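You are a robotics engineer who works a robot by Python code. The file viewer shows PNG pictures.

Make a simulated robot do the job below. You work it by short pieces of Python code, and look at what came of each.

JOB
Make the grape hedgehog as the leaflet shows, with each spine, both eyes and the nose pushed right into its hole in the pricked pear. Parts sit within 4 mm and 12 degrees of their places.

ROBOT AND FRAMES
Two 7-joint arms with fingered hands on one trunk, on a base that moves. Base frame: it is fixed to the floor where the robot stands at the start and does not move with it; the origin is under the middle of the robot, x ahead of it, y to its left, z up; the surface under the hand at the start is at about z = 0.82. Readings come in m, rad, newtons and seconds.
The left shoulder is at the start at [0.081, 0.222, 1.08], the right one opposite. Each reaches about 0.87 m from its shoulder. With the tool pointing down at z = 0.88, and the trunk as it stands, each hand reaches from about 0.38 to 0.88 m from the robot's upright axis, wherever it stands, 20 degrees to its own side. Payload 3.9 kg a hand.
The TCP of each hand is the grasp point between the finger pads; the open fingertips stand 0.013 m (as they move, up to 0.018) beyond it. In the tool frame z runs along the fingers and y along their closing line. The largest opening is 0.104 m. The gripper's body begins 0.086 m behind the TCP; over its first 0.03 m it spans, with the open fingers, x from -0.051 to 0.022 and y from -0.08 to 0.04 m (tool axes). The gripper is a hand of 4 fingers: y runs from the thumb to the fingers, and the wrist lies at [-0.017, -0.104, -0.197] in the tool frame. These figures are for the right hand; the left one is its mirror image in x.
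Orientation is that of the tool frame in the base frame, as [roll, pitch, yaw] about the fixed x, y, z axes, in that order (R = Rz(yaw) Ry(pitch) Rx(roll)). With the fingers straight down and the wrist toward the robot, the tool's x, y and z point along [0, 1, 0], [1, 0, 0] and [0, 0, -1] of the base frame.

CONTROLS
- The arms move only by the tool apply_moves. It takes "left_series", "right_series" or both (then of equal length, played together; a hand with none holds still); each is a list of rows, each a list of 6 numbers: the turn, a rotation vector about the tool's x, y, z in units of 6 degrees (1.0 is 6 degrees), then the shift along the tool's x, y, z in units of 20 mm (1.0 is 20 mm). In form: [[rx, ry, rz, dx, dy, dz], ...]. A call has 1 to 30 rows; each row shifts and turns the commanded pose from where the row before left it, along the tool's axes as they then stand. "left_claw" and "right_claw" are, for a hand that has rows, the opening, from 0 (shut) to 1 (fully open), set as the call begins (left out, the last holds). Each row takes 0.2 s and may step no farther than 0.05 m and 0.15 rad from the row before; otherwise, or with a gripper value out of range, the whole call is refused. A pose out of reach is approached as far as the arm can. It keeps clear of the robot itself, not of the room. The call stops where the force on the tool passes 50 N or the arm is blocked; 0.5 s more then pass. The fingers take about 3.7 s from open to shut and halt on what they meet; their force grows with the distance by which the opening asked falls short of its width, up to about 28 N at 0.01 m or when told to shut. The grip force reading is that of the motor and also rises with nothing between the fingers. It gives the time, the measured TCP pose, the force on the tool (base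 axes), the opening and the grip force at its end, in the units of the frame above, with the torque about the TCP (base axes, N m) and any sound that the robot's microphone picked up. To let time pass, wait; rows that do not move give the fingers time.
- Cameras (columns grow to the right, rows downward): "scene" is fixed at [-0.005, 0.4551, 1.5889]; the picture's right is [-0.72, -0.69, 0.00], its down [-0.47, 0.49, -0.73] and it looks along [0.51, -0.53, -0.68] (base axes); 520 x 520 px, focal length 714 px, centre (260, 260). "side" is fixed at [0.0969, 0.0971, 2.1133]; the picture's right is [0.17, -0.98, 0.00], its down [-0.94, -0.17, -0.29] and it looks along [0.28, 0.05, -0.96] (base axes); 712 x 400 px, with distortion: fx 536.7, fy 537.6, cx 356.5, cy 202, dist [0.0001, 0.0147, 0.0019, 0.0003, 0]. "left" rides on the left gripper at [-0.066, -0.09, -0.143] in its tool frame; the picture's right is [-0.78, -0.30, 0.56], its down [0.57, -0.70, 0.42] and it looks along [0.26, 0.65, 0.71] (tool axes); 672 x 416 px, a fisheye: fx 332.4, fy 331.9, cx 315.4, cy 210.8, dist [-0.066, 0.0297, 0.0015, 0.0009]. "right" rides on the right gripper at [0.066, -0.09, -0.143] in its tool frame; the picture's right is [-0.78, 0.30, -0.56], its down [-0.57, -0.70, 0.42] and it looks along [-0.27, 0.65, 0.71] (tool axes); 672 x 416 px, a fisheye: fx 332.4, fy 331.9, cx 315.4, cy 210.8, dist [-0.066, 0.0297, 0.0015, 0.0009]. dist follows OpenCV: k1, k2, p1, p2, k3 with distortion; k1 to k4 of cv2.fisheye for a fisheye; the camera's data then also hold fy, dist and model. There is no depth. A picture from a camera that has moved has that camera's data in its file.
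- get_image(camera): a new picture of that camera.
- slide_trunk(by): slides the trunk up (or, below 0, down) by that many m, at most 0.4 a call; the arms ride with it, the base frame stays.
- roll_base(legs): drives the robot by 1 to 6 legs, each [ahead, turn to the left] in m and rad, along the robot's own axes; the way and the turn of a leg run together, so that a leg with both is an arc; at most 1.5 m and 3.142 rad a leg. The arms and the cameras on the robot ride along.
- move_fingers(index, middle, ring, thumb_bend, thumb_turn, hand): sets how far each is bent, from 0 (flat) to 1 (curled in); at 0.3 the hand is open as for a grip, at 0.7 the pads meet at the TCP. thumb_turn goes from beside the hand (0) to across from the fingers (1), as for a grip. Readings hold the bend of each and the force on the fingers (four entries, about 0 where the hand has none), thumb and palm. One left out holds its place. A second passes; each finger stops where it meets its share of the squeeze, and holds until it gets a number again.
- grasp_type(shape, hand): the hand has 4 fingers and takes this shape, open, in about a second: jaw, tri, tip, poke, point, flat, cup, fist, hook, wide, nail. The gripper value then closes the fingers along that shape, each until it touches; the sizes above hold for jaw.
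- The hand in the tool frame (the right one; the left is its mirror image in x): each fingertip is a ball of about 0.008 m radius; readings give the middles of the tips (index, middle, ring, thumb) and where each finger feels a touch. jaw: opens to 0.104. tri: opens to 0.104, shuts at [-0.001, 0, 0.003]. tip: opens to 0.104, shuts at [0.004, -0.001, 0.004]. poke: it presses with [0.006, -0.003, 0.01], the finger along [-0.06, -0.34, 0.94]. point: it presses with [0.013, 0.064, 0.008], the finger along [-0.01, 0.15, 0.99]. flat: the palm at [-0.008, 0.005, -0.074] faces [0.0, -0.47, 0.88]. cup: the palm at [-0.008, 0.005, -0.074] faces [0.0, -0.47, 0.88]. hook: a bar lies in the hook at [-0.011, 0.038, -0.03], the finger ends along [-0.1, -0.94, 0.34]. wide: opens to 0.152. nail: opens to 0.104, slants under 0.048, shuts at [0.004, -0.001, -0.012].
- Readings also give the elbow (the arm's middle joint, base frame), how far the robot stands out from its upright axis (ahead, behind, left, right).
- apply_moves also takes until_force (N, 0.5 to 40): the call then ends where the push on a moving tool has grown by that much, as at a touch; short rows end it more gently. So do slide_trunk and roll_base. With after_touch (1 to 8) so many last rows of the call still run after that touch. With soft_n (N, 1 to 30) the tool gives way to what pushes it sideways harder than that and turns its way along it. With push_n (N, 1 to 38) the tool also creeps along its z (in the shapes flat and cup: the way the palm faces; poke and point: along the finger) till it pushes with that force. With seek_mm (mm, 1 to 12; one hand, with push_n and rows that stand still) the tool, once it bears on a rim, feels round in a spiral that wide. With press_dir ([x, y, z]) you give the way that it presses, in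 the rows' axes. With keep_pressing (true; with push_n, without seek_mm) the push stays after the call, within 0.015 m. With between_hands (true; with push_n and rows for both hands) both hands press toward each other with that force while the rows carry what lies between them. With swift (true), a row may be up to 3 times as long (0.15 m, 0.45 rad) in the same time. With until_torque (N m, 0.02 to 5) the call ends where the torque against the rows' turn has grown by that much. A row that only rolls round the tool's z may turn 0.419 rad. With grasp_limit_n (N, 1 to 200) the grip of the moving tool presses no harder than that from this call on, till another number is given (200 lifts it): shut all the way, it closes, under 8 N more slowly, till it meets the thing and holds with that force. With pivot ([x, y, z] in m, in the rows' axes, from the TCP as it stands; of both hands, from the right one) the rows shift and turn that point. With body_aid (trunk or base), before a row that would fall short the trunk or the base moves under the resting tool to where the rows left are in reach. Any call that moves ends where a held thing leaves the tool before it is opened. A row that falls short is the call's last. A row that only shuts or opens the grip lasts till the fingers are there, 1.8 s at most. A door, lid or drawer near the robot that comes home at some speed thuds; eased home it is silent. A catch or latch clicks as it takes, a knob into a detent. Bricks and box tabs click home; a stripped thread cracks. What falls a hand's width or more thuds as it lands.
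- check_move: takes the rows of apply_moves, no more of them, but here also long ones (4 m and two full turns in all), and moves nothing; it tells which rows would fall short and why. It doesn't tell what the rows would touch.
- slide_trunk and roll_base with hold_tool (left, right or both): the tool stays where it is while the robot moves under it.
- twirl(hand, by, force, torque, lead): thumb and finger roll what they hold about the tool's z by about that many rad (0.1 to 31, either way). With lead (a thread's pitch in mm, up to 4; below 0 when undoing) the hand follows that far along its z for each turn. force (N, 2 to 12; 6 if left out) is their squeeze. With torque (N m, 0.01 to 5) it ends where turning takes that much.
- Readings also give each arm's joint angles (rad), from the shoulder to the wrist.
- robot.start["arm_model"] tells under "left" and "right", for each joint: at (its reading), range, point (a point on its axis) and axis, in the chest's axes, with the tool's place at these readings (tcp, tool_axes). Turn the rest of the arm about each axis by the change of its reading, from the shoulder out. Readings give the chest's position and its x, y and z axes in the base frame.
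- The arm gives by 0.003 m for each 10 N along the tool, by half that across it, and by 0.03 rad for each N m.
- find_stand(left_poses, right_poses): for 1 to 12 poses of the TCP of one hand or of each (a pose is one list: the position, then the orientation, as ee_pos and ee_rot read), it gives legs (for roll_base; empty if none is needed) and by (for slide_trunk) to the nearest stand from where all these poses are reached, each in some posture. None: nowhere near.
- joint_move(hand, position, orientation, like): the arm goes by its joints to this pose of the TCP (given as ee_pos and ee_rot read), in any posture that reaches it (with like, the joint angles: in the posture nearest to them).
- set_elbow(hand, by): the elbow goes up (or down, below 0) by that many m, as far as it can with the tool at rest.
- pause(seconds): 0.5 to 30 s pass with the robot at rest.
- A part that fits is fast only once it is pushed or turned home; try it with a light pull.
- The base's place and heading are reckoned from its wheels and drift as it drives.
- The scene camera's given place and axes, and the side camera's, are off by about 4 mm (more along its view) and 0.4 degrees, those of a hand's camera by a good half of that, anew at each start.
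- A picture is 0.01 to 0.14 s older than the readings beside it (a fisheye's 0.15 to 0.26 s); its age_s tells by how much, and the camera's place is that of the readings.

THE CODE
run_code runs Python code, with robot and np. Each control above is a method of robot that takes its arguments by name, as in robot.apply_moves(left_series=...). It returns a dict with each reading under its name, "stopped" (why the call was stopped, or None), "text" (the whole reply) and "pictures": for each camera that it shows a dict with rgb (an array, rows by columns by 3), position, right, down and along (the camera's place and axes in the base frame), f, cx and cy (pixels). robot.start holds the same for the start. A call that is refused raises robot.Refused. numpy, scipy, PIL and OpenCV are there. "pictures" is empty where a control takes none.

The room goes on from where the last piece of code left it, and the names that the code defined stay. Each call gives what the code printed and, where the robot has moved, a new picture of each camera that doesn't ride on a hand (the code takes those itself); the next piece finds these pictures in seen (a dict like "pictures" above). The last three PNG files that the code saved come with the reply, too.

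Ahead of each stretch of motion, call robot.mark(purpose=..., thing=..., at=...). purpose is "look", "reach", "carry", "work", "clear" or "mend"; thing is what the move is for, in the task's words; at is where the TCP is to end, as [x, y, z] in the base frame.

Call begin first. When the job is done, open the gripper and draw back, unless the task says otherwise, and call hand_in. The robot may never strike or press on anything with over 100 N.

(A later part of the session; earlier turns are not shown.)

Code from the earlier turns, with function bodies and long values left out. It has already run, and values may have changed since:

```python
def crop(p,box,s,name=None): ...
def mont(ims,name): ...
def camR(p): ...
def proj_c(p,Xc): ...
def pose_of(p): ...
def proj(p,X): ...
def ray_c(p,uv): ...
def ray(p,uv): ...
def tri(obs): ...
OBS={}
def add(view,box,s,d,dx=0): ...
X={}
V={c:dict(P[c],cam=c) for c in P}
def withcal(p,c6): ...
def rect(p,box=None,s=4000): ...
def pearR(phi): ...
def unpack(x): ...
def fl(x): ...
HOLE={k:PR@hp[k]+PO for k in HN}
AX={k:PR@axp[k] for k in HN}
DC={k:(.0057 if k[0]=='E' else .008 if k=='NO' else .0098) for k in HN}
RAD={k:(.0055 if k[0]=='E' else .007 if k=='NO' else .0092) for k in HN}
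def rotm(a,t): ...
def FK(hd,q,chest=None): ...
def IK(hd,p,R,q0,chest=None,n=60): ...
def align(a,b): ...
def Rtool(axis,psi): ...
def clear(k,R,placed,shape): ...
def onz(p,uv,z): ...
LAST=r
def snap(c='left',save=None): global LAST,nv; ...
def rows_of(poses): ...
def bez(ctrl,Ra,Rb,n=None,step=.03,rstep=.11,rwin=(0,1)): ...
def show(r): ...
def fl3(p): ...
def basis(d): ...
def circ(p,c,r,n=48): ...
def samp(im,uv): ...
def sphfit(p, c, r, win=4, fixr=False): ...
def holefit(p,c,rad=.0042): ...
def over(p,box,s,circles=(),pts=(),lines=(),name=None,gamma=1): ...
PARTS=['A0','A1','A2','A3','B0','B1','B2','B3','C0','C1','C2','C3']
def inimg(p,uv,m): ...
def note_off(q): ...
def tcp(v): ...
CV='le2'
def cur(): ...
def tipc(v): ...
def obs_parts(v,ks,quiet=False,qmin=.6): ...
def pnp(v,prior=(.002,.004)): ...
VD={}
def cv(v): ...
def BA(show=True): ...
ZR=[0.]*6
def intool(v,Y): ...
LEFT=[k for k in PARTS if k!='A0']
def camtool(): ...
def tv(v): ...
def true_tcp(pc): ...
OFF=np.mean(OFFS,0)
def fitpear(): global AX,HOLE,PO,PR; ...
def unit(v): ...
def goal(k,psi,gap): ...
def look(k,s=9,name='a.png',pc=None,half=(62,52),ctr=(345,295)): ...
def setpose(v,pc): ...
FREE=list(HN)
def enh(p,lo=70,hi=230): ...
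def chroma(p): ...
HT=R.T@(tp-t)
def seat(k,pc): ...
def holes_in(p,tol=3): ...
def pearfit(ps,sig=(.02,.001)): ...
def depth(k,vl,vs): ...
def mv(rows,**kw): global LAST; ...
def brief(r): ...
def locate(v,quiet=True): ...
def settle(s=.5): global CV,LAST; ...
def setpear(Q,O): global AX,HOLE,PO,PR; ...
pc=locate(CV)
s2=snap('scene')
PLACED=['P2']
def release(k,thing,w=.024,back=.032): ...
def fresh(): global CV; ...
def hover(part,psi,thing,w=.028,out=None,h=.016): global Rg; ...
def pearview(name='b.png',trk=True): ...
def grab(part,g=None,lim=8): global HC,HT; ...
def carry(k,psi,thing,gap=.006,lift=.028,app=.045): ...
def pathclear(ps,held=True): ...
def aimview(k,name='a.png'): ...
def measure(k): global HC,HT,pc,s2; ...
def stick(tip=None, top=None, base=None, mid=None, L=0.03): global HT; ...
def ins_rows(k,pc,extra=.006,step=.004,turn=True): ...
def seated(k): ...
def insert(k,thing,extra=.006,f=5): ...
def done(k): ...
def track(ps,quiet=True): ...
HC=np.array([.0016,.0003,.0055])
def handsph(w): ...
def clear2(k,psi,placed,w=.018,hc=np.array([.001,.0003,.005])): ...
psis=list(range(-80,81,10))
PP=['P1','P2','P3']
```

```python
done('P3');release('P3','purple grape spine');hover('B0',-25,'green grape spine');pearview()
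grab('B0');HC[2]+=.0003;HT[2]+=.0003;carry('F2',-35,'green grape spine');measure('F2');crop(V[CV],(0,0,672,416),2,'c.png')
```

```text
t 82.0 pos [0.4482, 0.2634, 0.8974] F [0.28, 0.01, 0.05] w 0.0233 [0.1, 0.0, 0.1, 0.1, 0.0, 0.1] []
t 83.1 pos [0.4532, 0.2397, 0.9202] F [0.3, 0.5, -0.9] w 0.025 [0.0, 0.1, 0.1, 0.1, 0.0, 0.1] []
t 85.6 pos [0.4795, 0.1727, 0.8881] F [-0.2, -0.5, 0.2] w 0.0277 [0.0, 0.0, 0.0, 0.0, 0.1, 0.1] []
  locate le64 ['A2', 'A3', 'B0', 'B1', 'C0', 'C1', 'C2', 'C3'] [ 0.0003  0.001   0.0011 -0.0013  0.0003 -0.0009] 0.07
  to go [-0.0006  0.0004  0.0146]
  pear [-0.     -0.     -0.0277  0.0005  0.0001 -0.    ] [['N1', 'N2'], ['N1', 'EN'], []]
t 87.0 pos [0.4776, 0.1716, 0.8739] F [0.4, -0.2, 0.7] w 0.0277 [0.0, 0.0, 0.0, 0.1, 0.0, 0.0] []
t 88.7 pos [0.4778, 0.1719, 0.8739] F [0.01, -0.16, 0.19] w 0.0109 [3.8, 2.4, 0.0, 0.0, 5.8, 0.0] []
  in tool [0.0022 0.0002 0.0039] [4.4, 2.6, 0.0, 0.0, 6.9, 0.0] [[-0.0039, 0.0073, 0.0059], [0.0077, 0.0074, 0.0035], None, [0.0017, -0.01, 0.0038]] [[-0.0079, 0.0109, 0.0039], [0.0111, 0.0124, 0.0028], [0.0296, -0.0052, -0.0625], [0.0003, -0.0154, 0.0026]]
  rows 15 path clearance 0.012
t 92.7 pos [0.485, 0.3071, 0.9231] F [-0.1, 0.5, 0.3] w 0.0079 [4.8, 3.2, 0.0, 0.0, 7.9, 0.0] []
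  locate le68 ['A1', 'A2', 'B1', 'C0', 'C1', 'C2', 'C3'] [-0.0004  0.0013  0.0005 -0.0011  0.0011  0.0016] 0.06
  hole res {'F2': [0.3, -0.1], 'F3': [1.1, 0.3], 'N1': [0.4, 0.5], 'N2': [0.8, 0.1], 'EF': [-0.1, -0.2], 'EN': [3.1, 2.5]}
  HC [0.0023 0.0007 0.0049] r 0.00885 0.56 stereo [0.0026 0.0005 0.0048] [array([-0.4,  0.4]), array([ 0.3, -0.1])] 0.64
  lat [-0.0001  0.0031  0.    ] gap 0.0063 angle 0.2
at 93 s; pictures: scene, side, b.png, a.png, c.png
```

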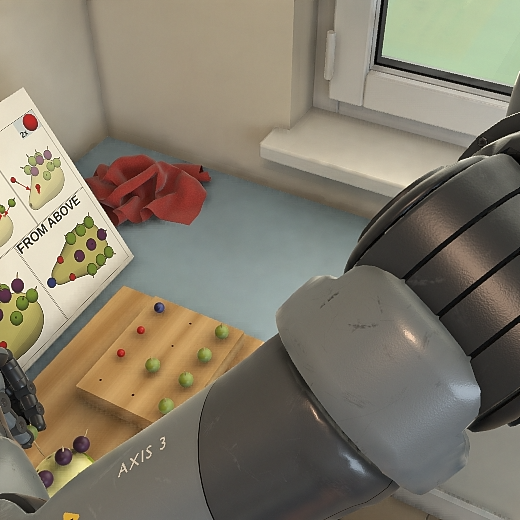

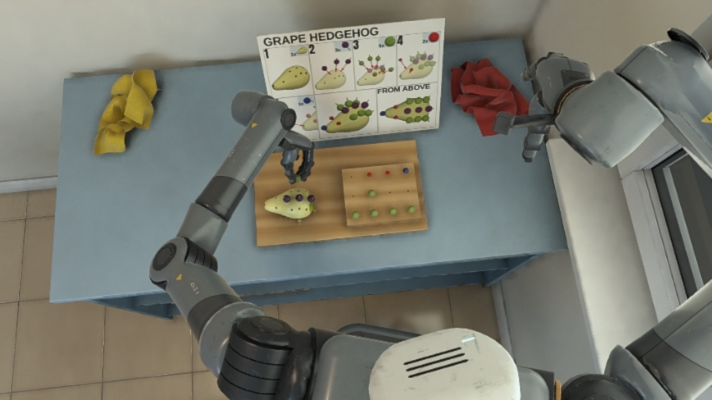

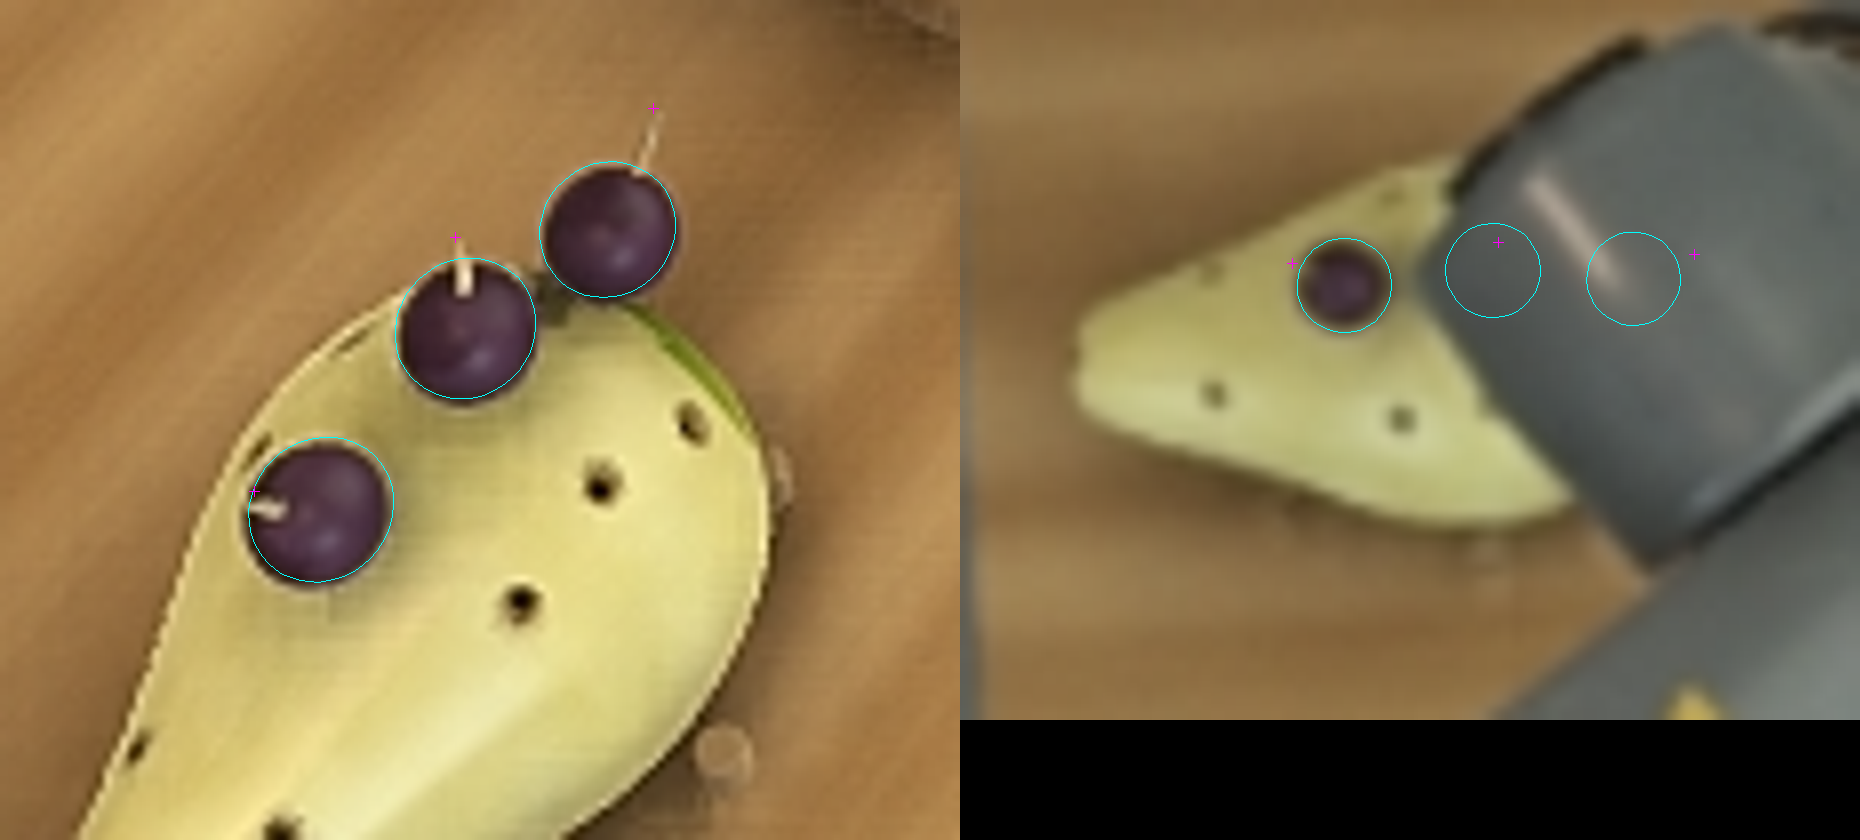

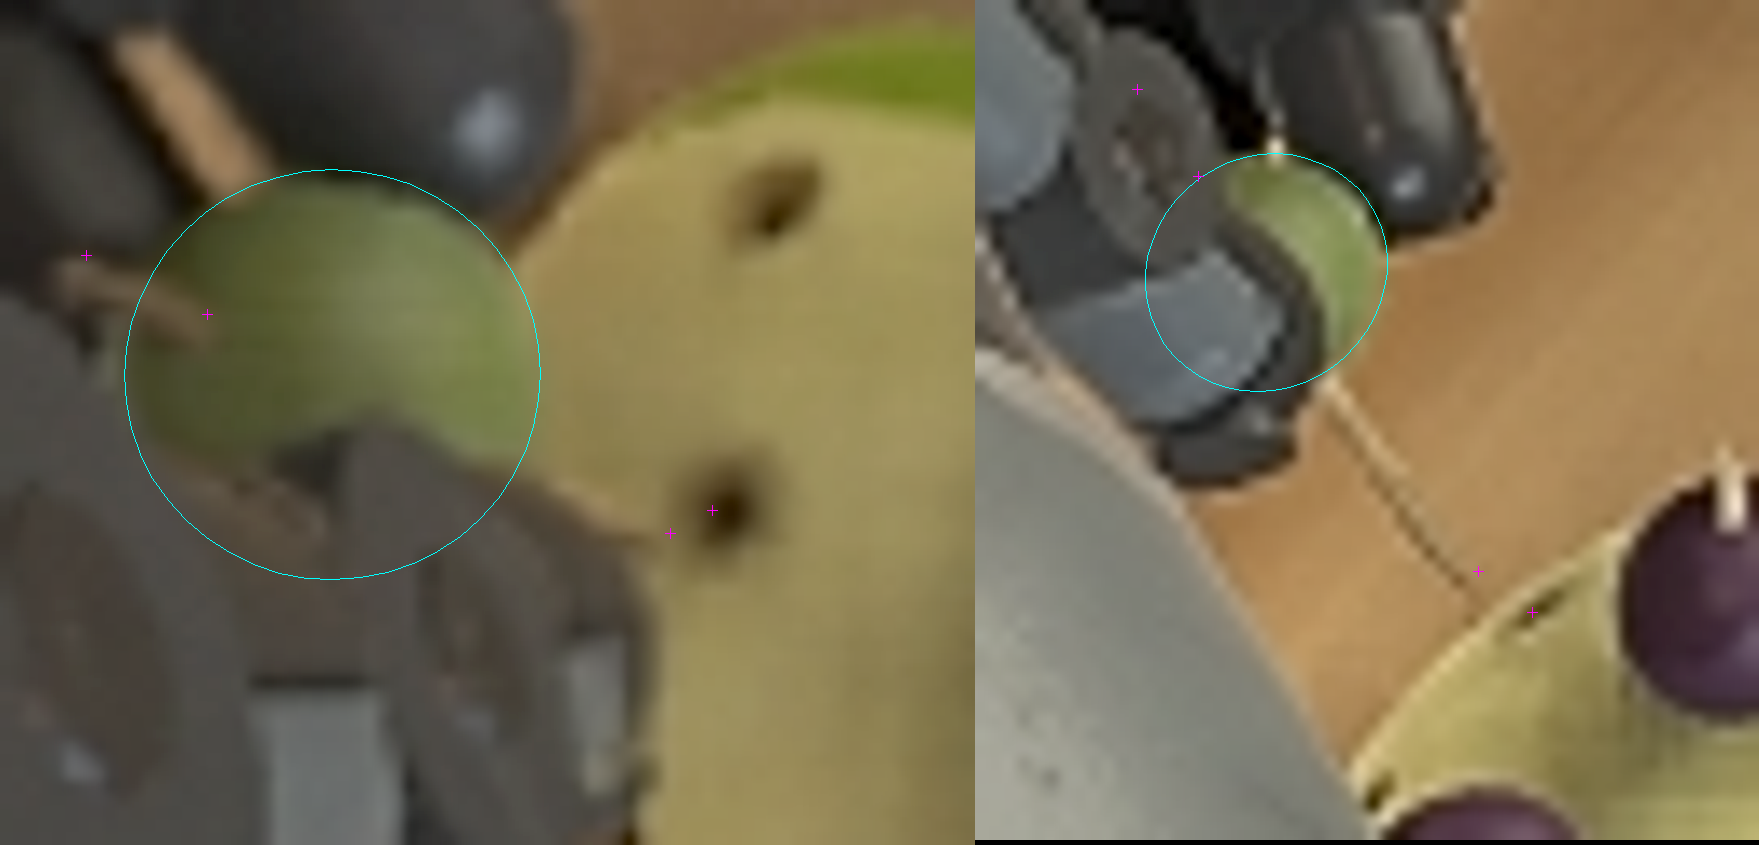

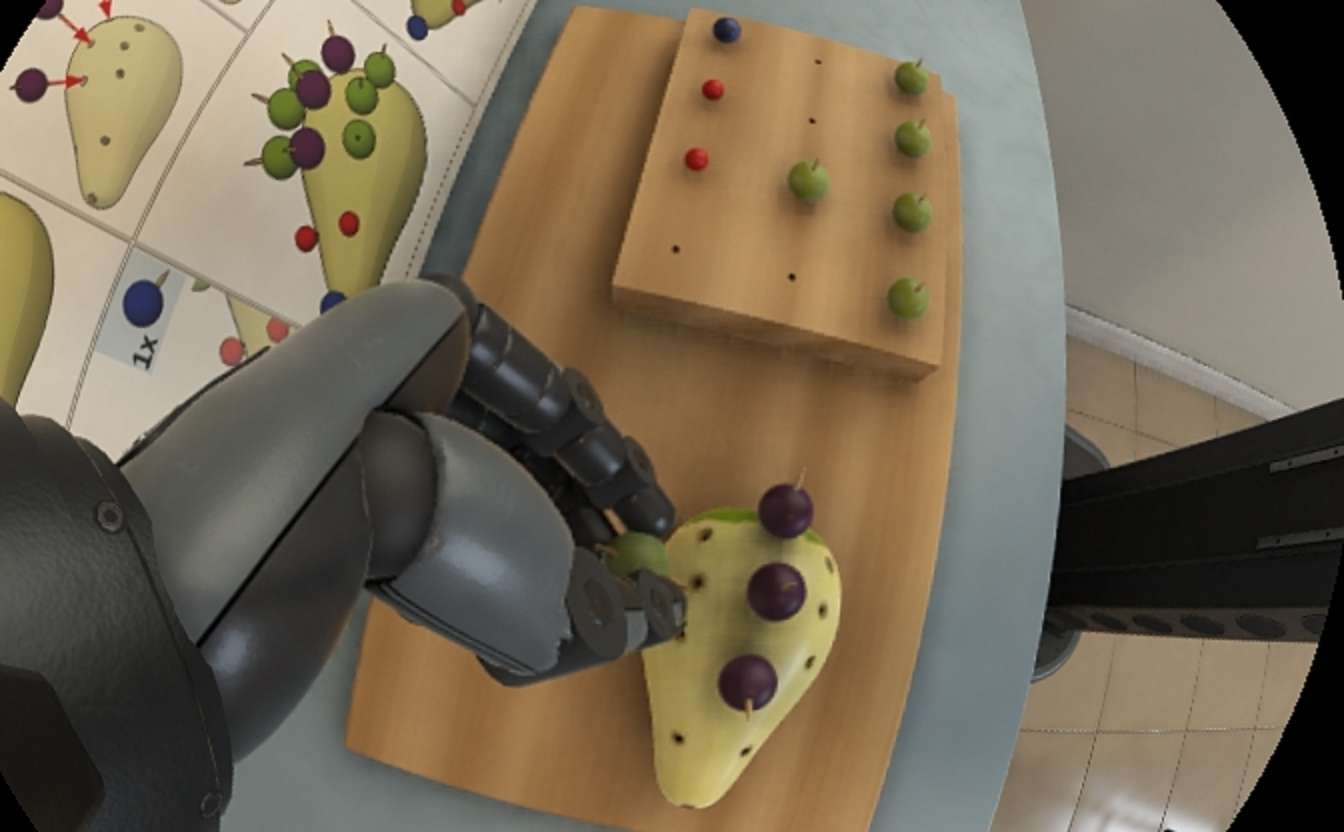

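```python
def stereo(a,b):
    t,R=true_tcp(pc);u=proj(cv(s2),t+R@(HC+HT)/2)[0].astype(int)
    Y,e=tri([(pc,(293+a[0]/13,252+a[1]/13)),(cv(s2),(u[0]-28+(b[0]-975)/14,u[1]-30+b[1]/14))]);print('  stereo',R.T@(Y-t),e);return R.T@(Y-t)
def centre(q):
    global HC,HT
    c=onz(camtool(),(293+q[0]/13,252+q[1]/13),HC[2]);HT=HT+c-HC;HC=c
tp=stereo((675,552),(1485,598));HC[2]=.0053;centre((330,384));stick(top=(55,268),base=(195,325),mid=(600,515));print(HC,HT)
HT=(HT+HC+unit(tp-HC)*.03)/2
insert('F2','green grape spine',f=4)
```

```text
stereo [0.0033 0.0008 0.0372] [array([ 0.1, -0.1]), array([-0.1,  0. ])]
  stick [-0.0144  0.0015] [-0.2 -1.7  0.4 -0.4 -0.  -1.9]
[0.0028 0.0006 0.0053] [0.0023 0.0006 0.0353]
  lat [-0.0006  0.003   0.    ] gap 0.0059 angle 0.4
t 96.0 pos [0.47, 0.3025, 0.8997] F [-0.2, 0.6, 0.9] w 0.0077 [5.1, 3.1, 0.1, 0.0, 8.3, 0.0] ["stopped in row 10 (left hand): the force on the tool changed by as much as was asked; the commanded pose now lies on the row's line, as far along as the tool got"]
t 96.5 pos [0.4701, 0.3026, 0.8999] F [-0.4, -0.37, 0.62] w 0.0077 [5.0, 3.0, 0.0, 0.0, 8.2, 0.0] []
  hand depth 7.5 lat [ 1.  -0.1 -0. ] slip px [ 0.7 -0.6] F tool [-0.7 -0.3 -0.2] [[-0.0042, 0.006, 0.0057], [0.008, 0.0065, 0.0037], None, [0.0006, -0.01, 0.0041]]
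at 96 s; pictures: scene, side, c.png
```

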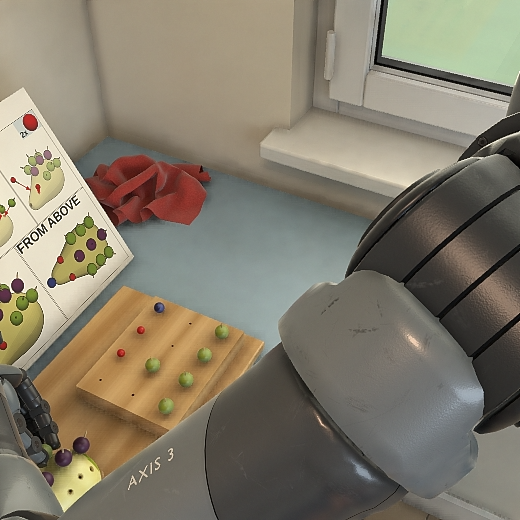

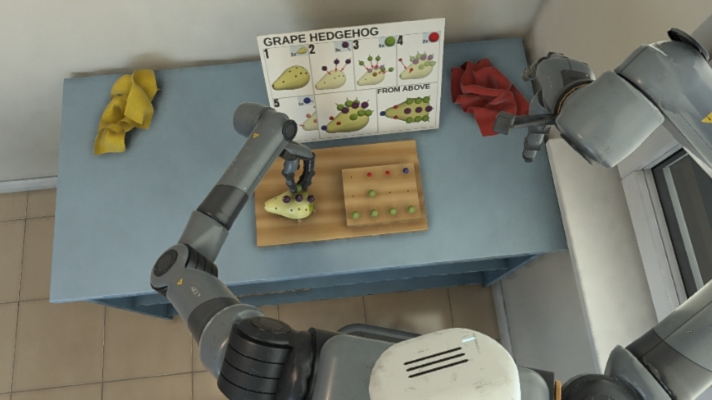

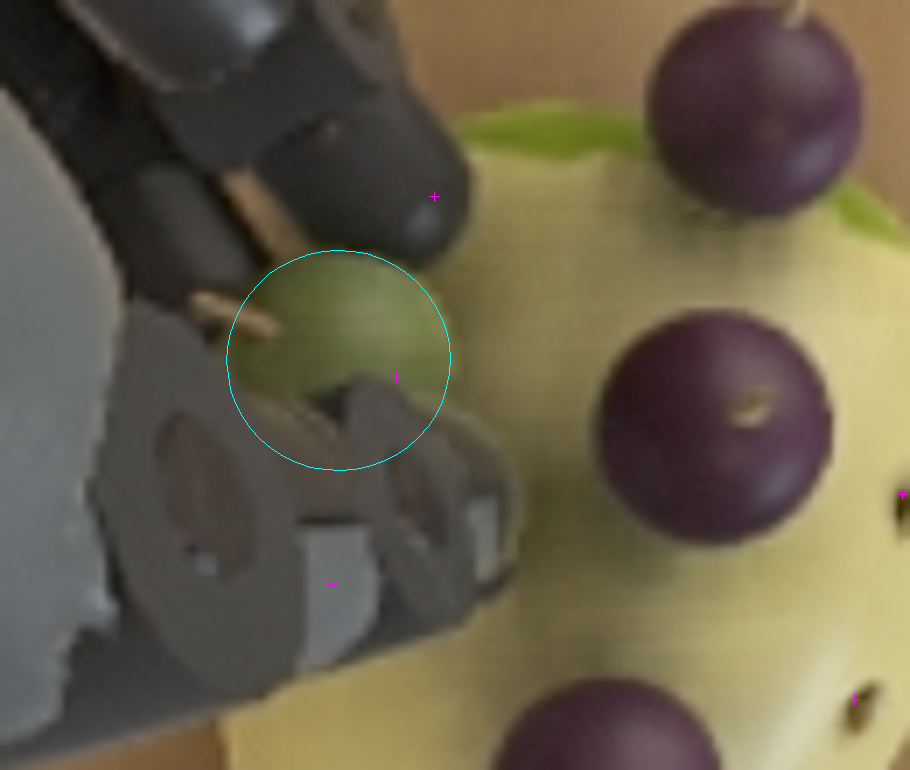

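```python
HOBS={}
def empty_holes(p):
    o={}
    for k in PARTS:
        if k in LEFT: continue
        Y=X.get('h'+k,np.r_[X[k][:2],.861]);u0=proj(p,Y)[0]
        if not inimg(p,u0,12) or np.linalg.norm(u0-[315,211])>335: continue
        uv,q=holefit(p,Y,.003);ring=samp(p['rgb'].astype(float),circ(p,Y,.004,16)+uv-u0)
        if q>.3 and np.linalg.norm(uv-u0)<3 and ring[:,0].min()>.85*np.median(ring[:,0]) and np.median(ring[:,2])<.65*np.median(ring[:,0]): o['h'+k]=uv
    return o
_loc=locate
def locate(v,quiet=True):
    p=_loc(v);o=empty_holes(p);n=len(OBS.get(v,{}))
    if n>=5:
        for k,uv in o.items(): HOBS.setdefault(k,{})[v]=(p,uv)
    for k,uv in o.items():
        if k in X: OBS.setdefault(v,{})[k]=uv
    if v in OBS:
        VD.pop(v,None);pc,x,e=pnp(v,(.001,.002));setpose(v,pc)
        if not quiet: print('  locate',v,list(OBS[v]),x,round(e,2))
    return cv(v)
def upd_holes():
    for k,o in HOBS.items():
        Y=np.array([onz(p,uv,.8608) for p,uv in o.values()])
        if len(Y)>=2: X[k]=np.median(Y,0)
for v in['le11','le42','le47','le51','le55','le59','le64','le68']: locate(v)
upd_holes()
for k,o in HOBS.items():
    if len(o)>2: print(k,X[k],*tri(list(o.values())))
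done('F2');release('F2','green grape spine',w=.020);hover('B1',-20,'green grape spine');pearview()
grab('B1');HC[2]+=.0005;HT[2]+=.0005;carry('F3',-15,'green grape spine');measure('F3')
```

```text
hA0 [0.5287 0.1881 0.8608] [0.5286 0.1881 0.861 ] [array([-0.1,  0. ]), array([0.1, 0.1]), array([ 0.1, -0.1]), array([-0.1,  0.1])]
hB2 [0.5055 0.0877 0.8608] [0.5052 0.088  0.8612] [array([0.1, 0.1]), array([-0.1,  0.1]), array([-0. , -0.1])]
t 97.5 pos [0.471, 0.3028, 0.9012] F [-0.01, 0.22, 0.07] w 0.0184 [0.0, 0.1, 0.0, 0.1, 0.0, 0.0] []
t 98.6 pos [0.4922, 0.3034, 0.9263] F [0.1, 0.1, -0.6] w 0.0194 [0.1, 0.1, 0.1, 0.0, 0.1, 0.0] []
t 101.2 pos [0.4919, 0.1308, 0.8901] F [-0.1, -1.0, -0.2] w 0.0263 [0.0, 0.0, 0.1, 0.0, 0.0, 0.1] []
  locate le72 ['A2', 'A3', 'B1', 'C0', 'C1', 'C2', 'C3', 'hB2', 'hB3'] [-0.0001  0.0013  0.0004 -0.0005 -0.001   0.0003] 0.08
  to go [-0.0008  0.0005  0.0159]
  pear [-0.0001  0.     -0.0272 -0.0006  0.0003  0.    ] [['N1', 'N2', 'N3'], ['N1', 'N2', 'N3', 'EN'], []]
t 102.7 pos [0.491, 0.1298, 0.8738] F [0.7, 0.5, 0.0] w 0.0263 [0.0, 0.1, 0.0, 0.1, 0.0, 0.0] []
t 104.4 pos [0.491, 0.1298, 0.8739] F [-0.06, -0.06, 0.1] w 0.0113 [3.5, 3.2, 0.1, 0.0, 6.8, 0.0] []
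  in tool [0.0009 0.0007 0.0037] [3.4, 3.4, 0.0, 0.0, 6.8, 0.1] [[-0.0049, 0.0109, 0.0039], [0.0063, 0.0104, 0.0041], None, [0.0002, -0.007, 0.0028]] [[-0.0083, 0.0157, 0.0039], [0.0115, 0.0144, 0.0038], [0.0296, -0.0057, -0.0633], [0.0003, -0.0132, 0.0036]]
  rows 17 path clearance 0.0119
t 108.7 pos [0.4927, 0.272, 0.9038] F [-0.3, -0.3, 0.2] w 0.0122 [3.4, 3.3, 0.0, 0.0, 7.1, 0.0] []
  locate le76 ['A1', 'C0', 'C1', 'C2', 'hA0'] [ 0.0002  0.0013  0.0003 -0.0012 -0.0003  0.0013] 0.1
  hole res {'N2': [0.0, 1.0], 'N3': [0.2, 0.7], 'EF': [0.1, 0.0]}
  HC [0.0012 0.0027 0.0049] r 0.00944 0.69 stereo [0.0016 0.0028 0.0048] [array([-0.6,  0.1]), array([0.3, 0.1])] 0.36
  lat [ 0.001  -0.0002 -0.    ] gap 0.0054 angle 0.4
at 109 s; pictures: scene, side, b.png, a.png
```

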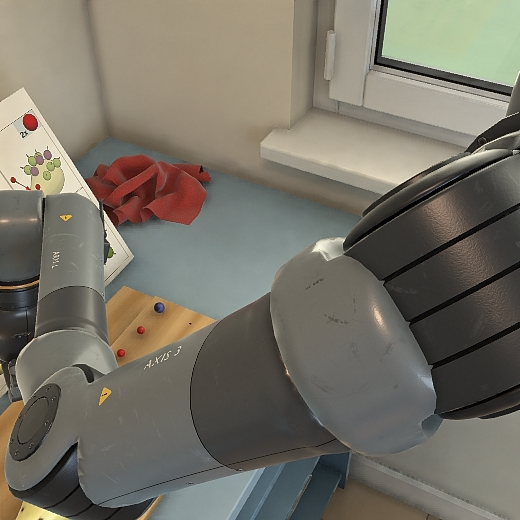

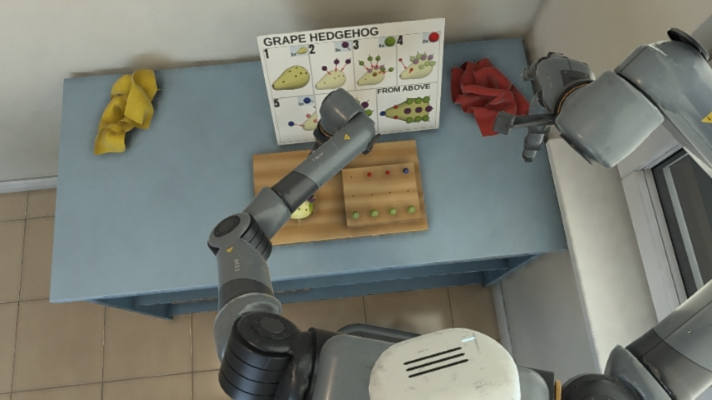

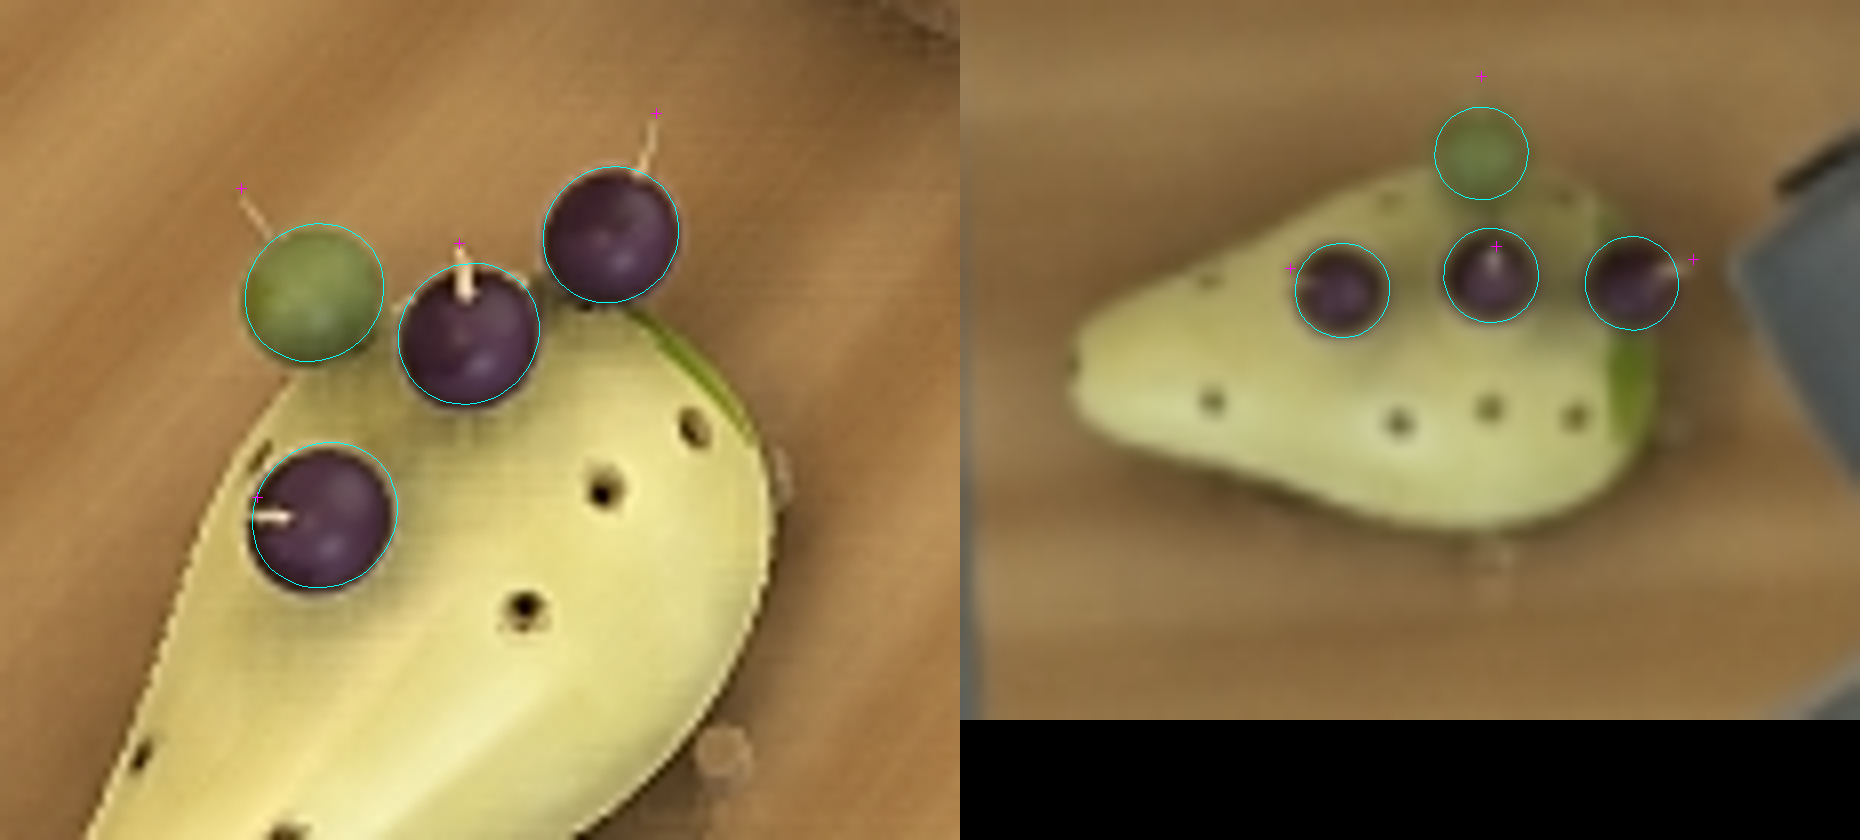

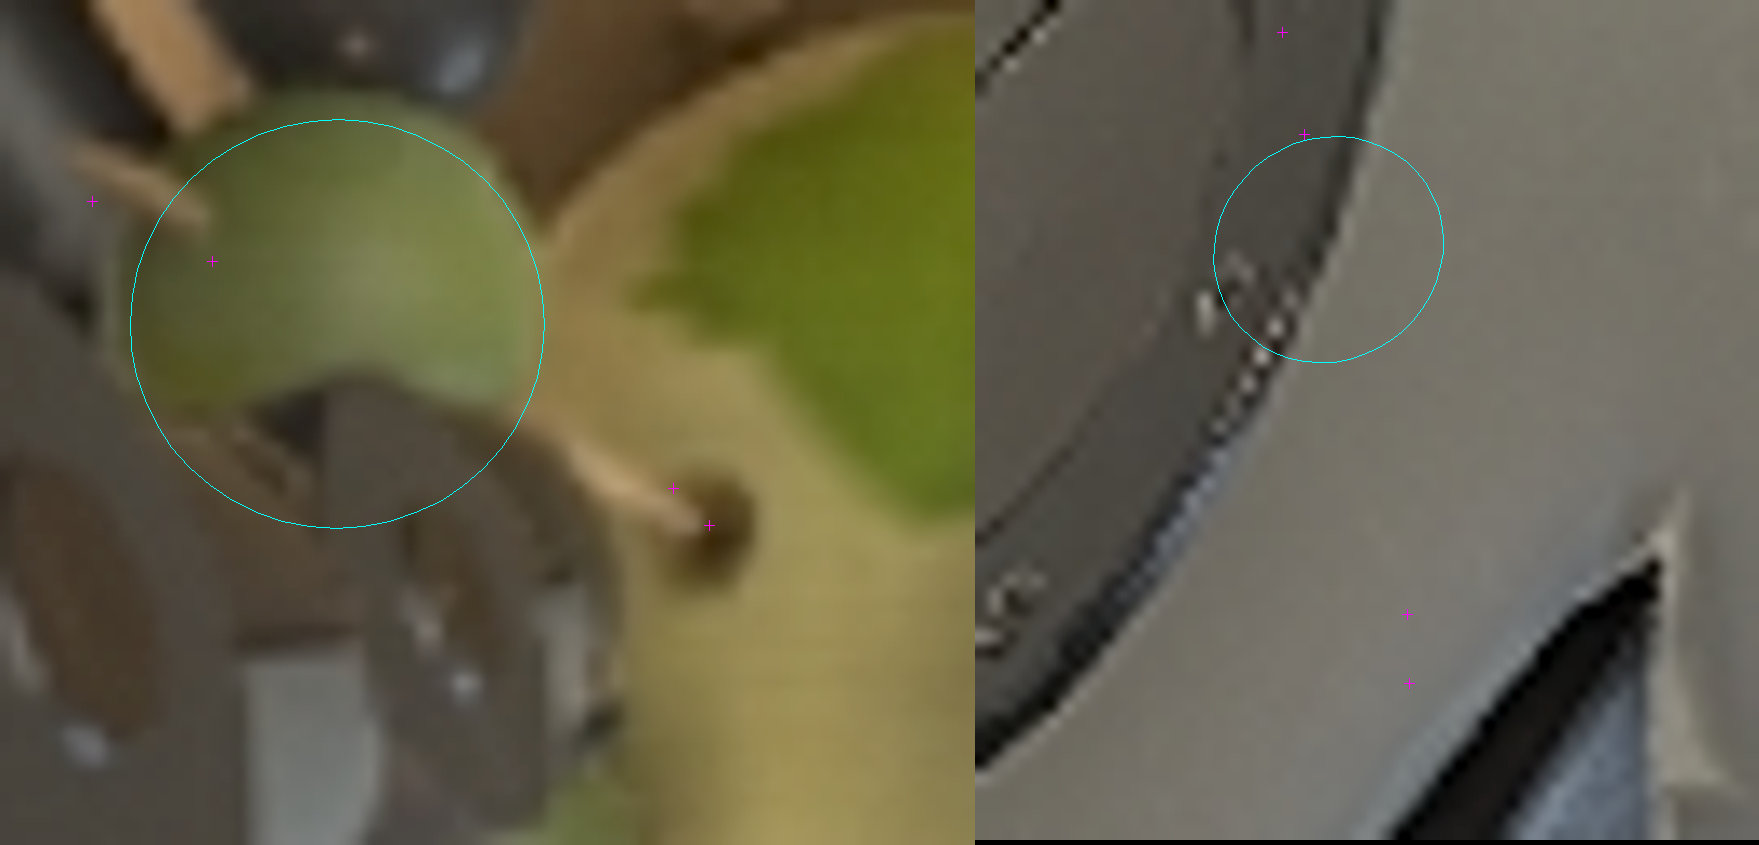

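```python
centre((318,293));print(HC);a=sphfit(tv(CV),HC,.0093,win=2);print((a[0]-[293,252])*13,a[1:]);print(LAST['left_touch'],LAST['left_fingertips'])
stick(tip=(705,530),top=(62,145),base=(198,215));print(HC,HT);ins_rows('F3',pc)
t,R=true_tcp(pc);R2=align(R@unit(HT-HC),-AX['F3'])@R
def clear3(k,R,w=.018):
    c=HOLE[k]+(DC[k]-.0015)*AX[k];Q,r=handsph(w);Y=c+(Q-HC)@R.T
    return {j:round((np.linalg.norm(Y-HOLE[j]-DC[j]*AX[j],axis=1)-r-RAD[j]).min()*1000,1) for j in PLACED}
print(clear3('F3',R2),clear3('F3',R),LAST['left_joint angles'])
aimview('F3')
```

```text
[0.0016 0.0046 0.0049]
[326.3496 301.1956] (np.float64(0.00943983952606189), np.float64(0.6527777777777778))
[[-0.0045, 0.0112, 0.0045], [0.0065, 0.0088, 0.0043], None, [0.001, -0.0058, 0.0048]] [[-0.0079, 0.016, 0.0021], [0.0112, 0.0136, 0.0041], [0.0298, -0.0045, -0.0636], [0.0008, -0.0135, 0.0028]]
  stick [ 0.0143 -0.0689] [-3.5 -0.8 -2.  -1.5 -1.5  0.8]
[0.0016 0.0046 0.0049] [0.002  0.0026 0.0348]
  lat [ 0.0002 -0.     -0.    ] gap 0.0054 angle 4.4
{'P2': np.float64(1.0), 'P1': np.float64(27.3), 'P3': np.float64(3.5), 'F2': np.float64(5.0)} {'P2': np.float64(2.5), 'P1': np.float64(28.7), 'P3': np.float64(4.2), 'F2': np.float64(5.4)} [0.609, 0.555, -0.773, 1.285, 0.744, -1.798, 0.271]
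at 109 s; pictures: a.png
```

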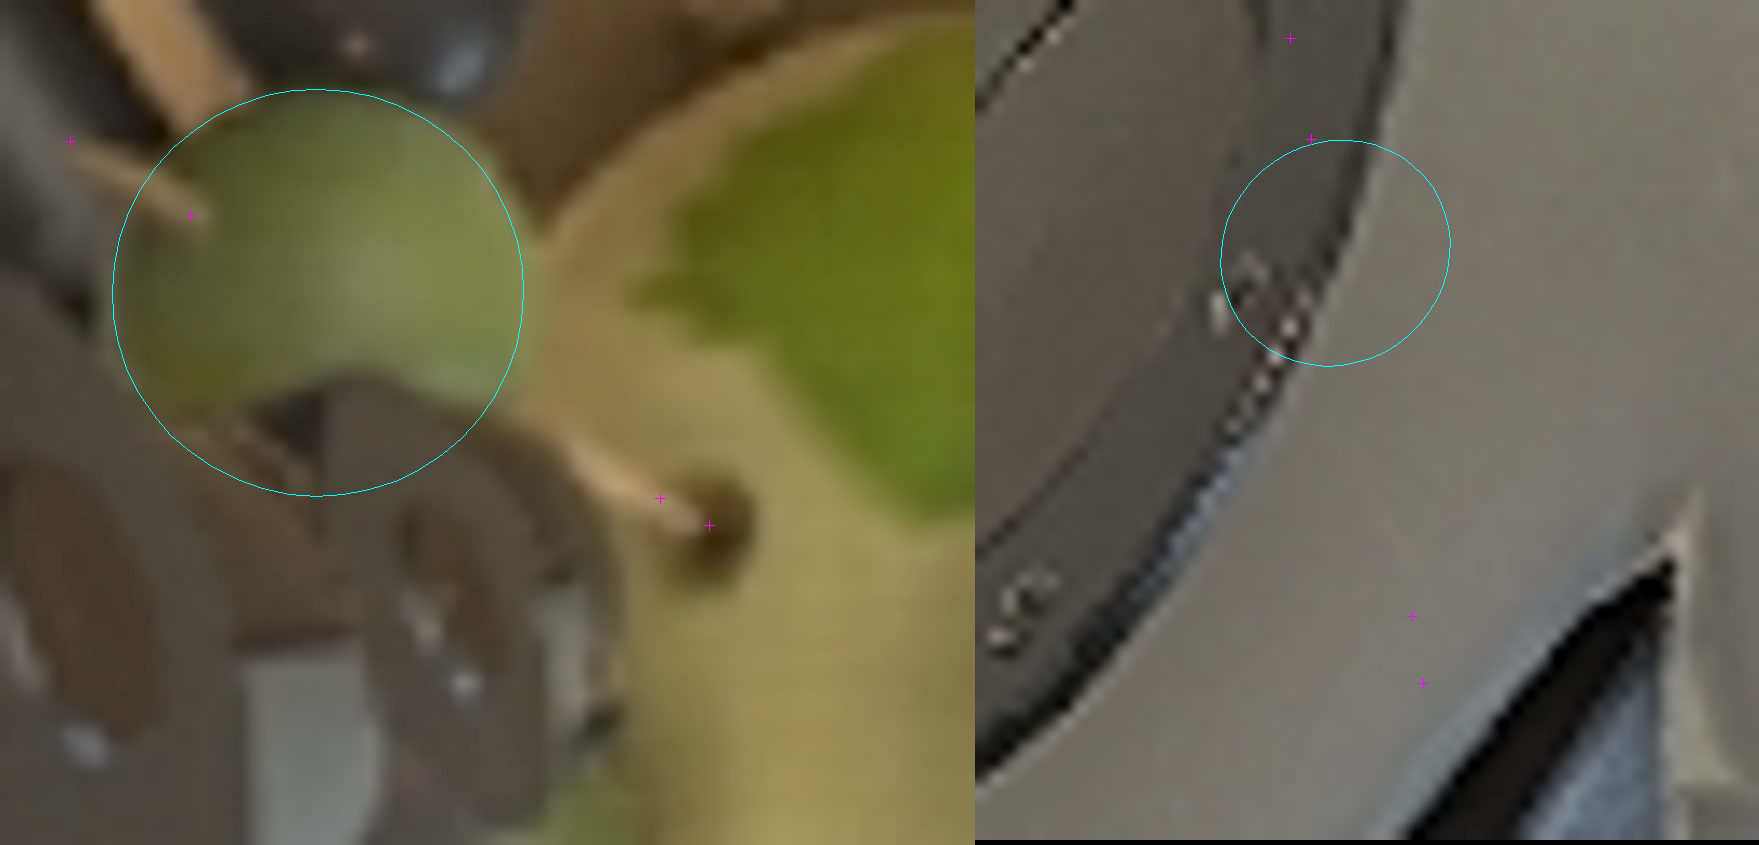

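```python
centre((326,301));stick(tip=(705,530),top=(62,145),base=(198,215),L=.033);print(HC,HT)
insert('F3','green grape spine',f=4)
```

```text
stick [ 0.0168 -0.0668] [-0.7 -0.3 -0.8 -1.   0.3  1.3]
[0.0014 0.004  0.0049] [0.0019 0.0019 0.0378]
  lat [ 0.0003  0.0007 -0.    ] gap 0.0024 angle 4.3
t 111.6 pos [0.4696, 0.2836, 0.8885] F [1.4, -0.1, 2.1] w 0.0112 [3.1, 3.7, 0.1, 0.0, 8.0, 0.0] []
t 112.1 pos [0.4691, 0.2838, 0.888] F [1.14, -0.27, 2.39] w 0.0112 [3.1, 3.7, 0.0, 0.0, 7.9, 0.0] []
  hand depth 4.4 lat [-0.2  0.4  0. ] slip px [0.2 0.2] F tool [ 0.5 -1.1 -2.4] [[-0.0046, 0.011, 0.0038], [0.0068, 0.0087, 0.0043], None, [0.0, -0.0063, 0.0027]]
at 112 s; pictures: scene, side, c.png
```

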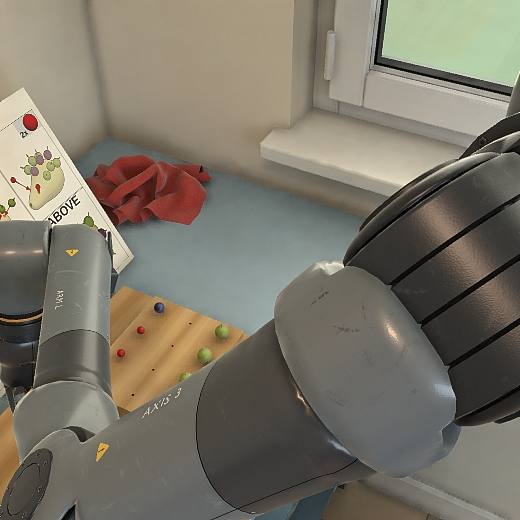

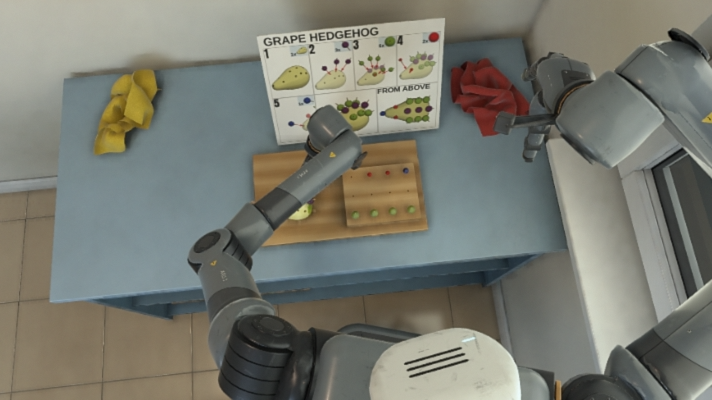

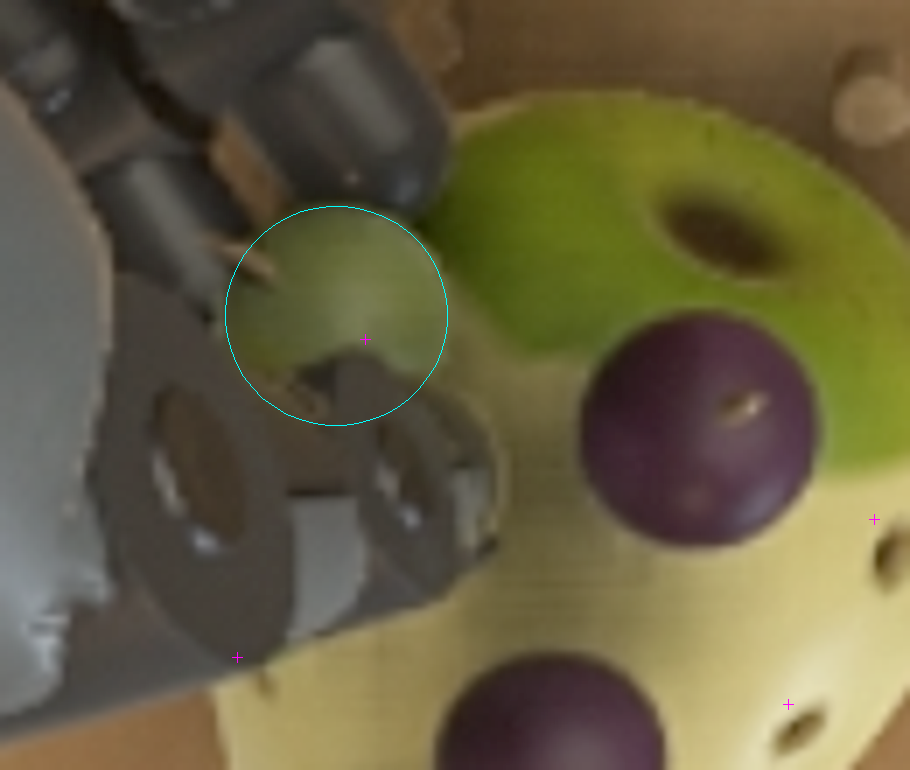

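```python
def release(k,thing,w=.019,back=.032,ease=0):
    p,R=cur();d=-R.T@AX[k]
    robot.mark(purpose='clear',thing=thing,at=fl3(p+AX[k]*(back+ease)))
    if ease: mv([[0,0,0]+list(-d*ease/2/.02)]*2)
    mv([[0,0,0]+list((-d*.001+[0,np.clip(HC[1]-.0022,-.001,.001),0])/.02),ZR,ZR],left_claw=w/.104)
    assert max(LAST['left_finger forces'])<.5,'still touching'
    mv([[0,0,0]+list(-d*s*back/.02) for s in(.2,.35,.45)])
    fresh()
def green(): 
    global HT
    HC[2]+=.0005;HT=HC+[0,0,.033]
done('F3');release('F3','green grape spine',ease=.003);hover('C0',15,'green grape spine');pearview();upd_holes()
```

```text
t 112.7 pos [0.4699, 0.284, 0.8886] F [-1.1, 0.1, 0.6] w 0.0112 [3.2, 3.4, 0.1, 0.0, 7.5, 0.0] []
t 113.8 pos [0.4727, 0.2839, 0.8896] F [-0.06, -0.07, 0.34] w 0.0168 [0.0, 0.1, 0.0, 0.0, 0.0, 0.1] []
t 114.8 pos [0.4962, 0.2686, 0.9066] F [0.2, 0.6, -0.3] w 0.0164 [0.0, 0.0, 0.1, 0.0, 0.0, 0.0] []
t 117.6 pos [0.4319, 0.1613, 0.8895] F [0.1, -0.5, 1.1] w 0.0239 [0.0, 0.1, 0.1, 0.1, 0.0, 0.0] []
  locate le80 ['A1', 'A2', 'A3', 'C0', 'C1', 'C2', 'C3', 'hB2', 'hB3'] [-0.0006 -0.0011  0.0013  0.0011  0.0008  0.0005] 0.15
  to go [-0.0012 -0.001   0.0162]
  pear [-0.0001 -0.     -0.053  -0.0028  0.0015 -0.    ] [['N1', 'N2', 'N3'], ['N1', 'N2', 'N3', 'EN'], ['N2', 'N3', 'EN']]
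at 118 s; pictures: scene, side, b.png
```

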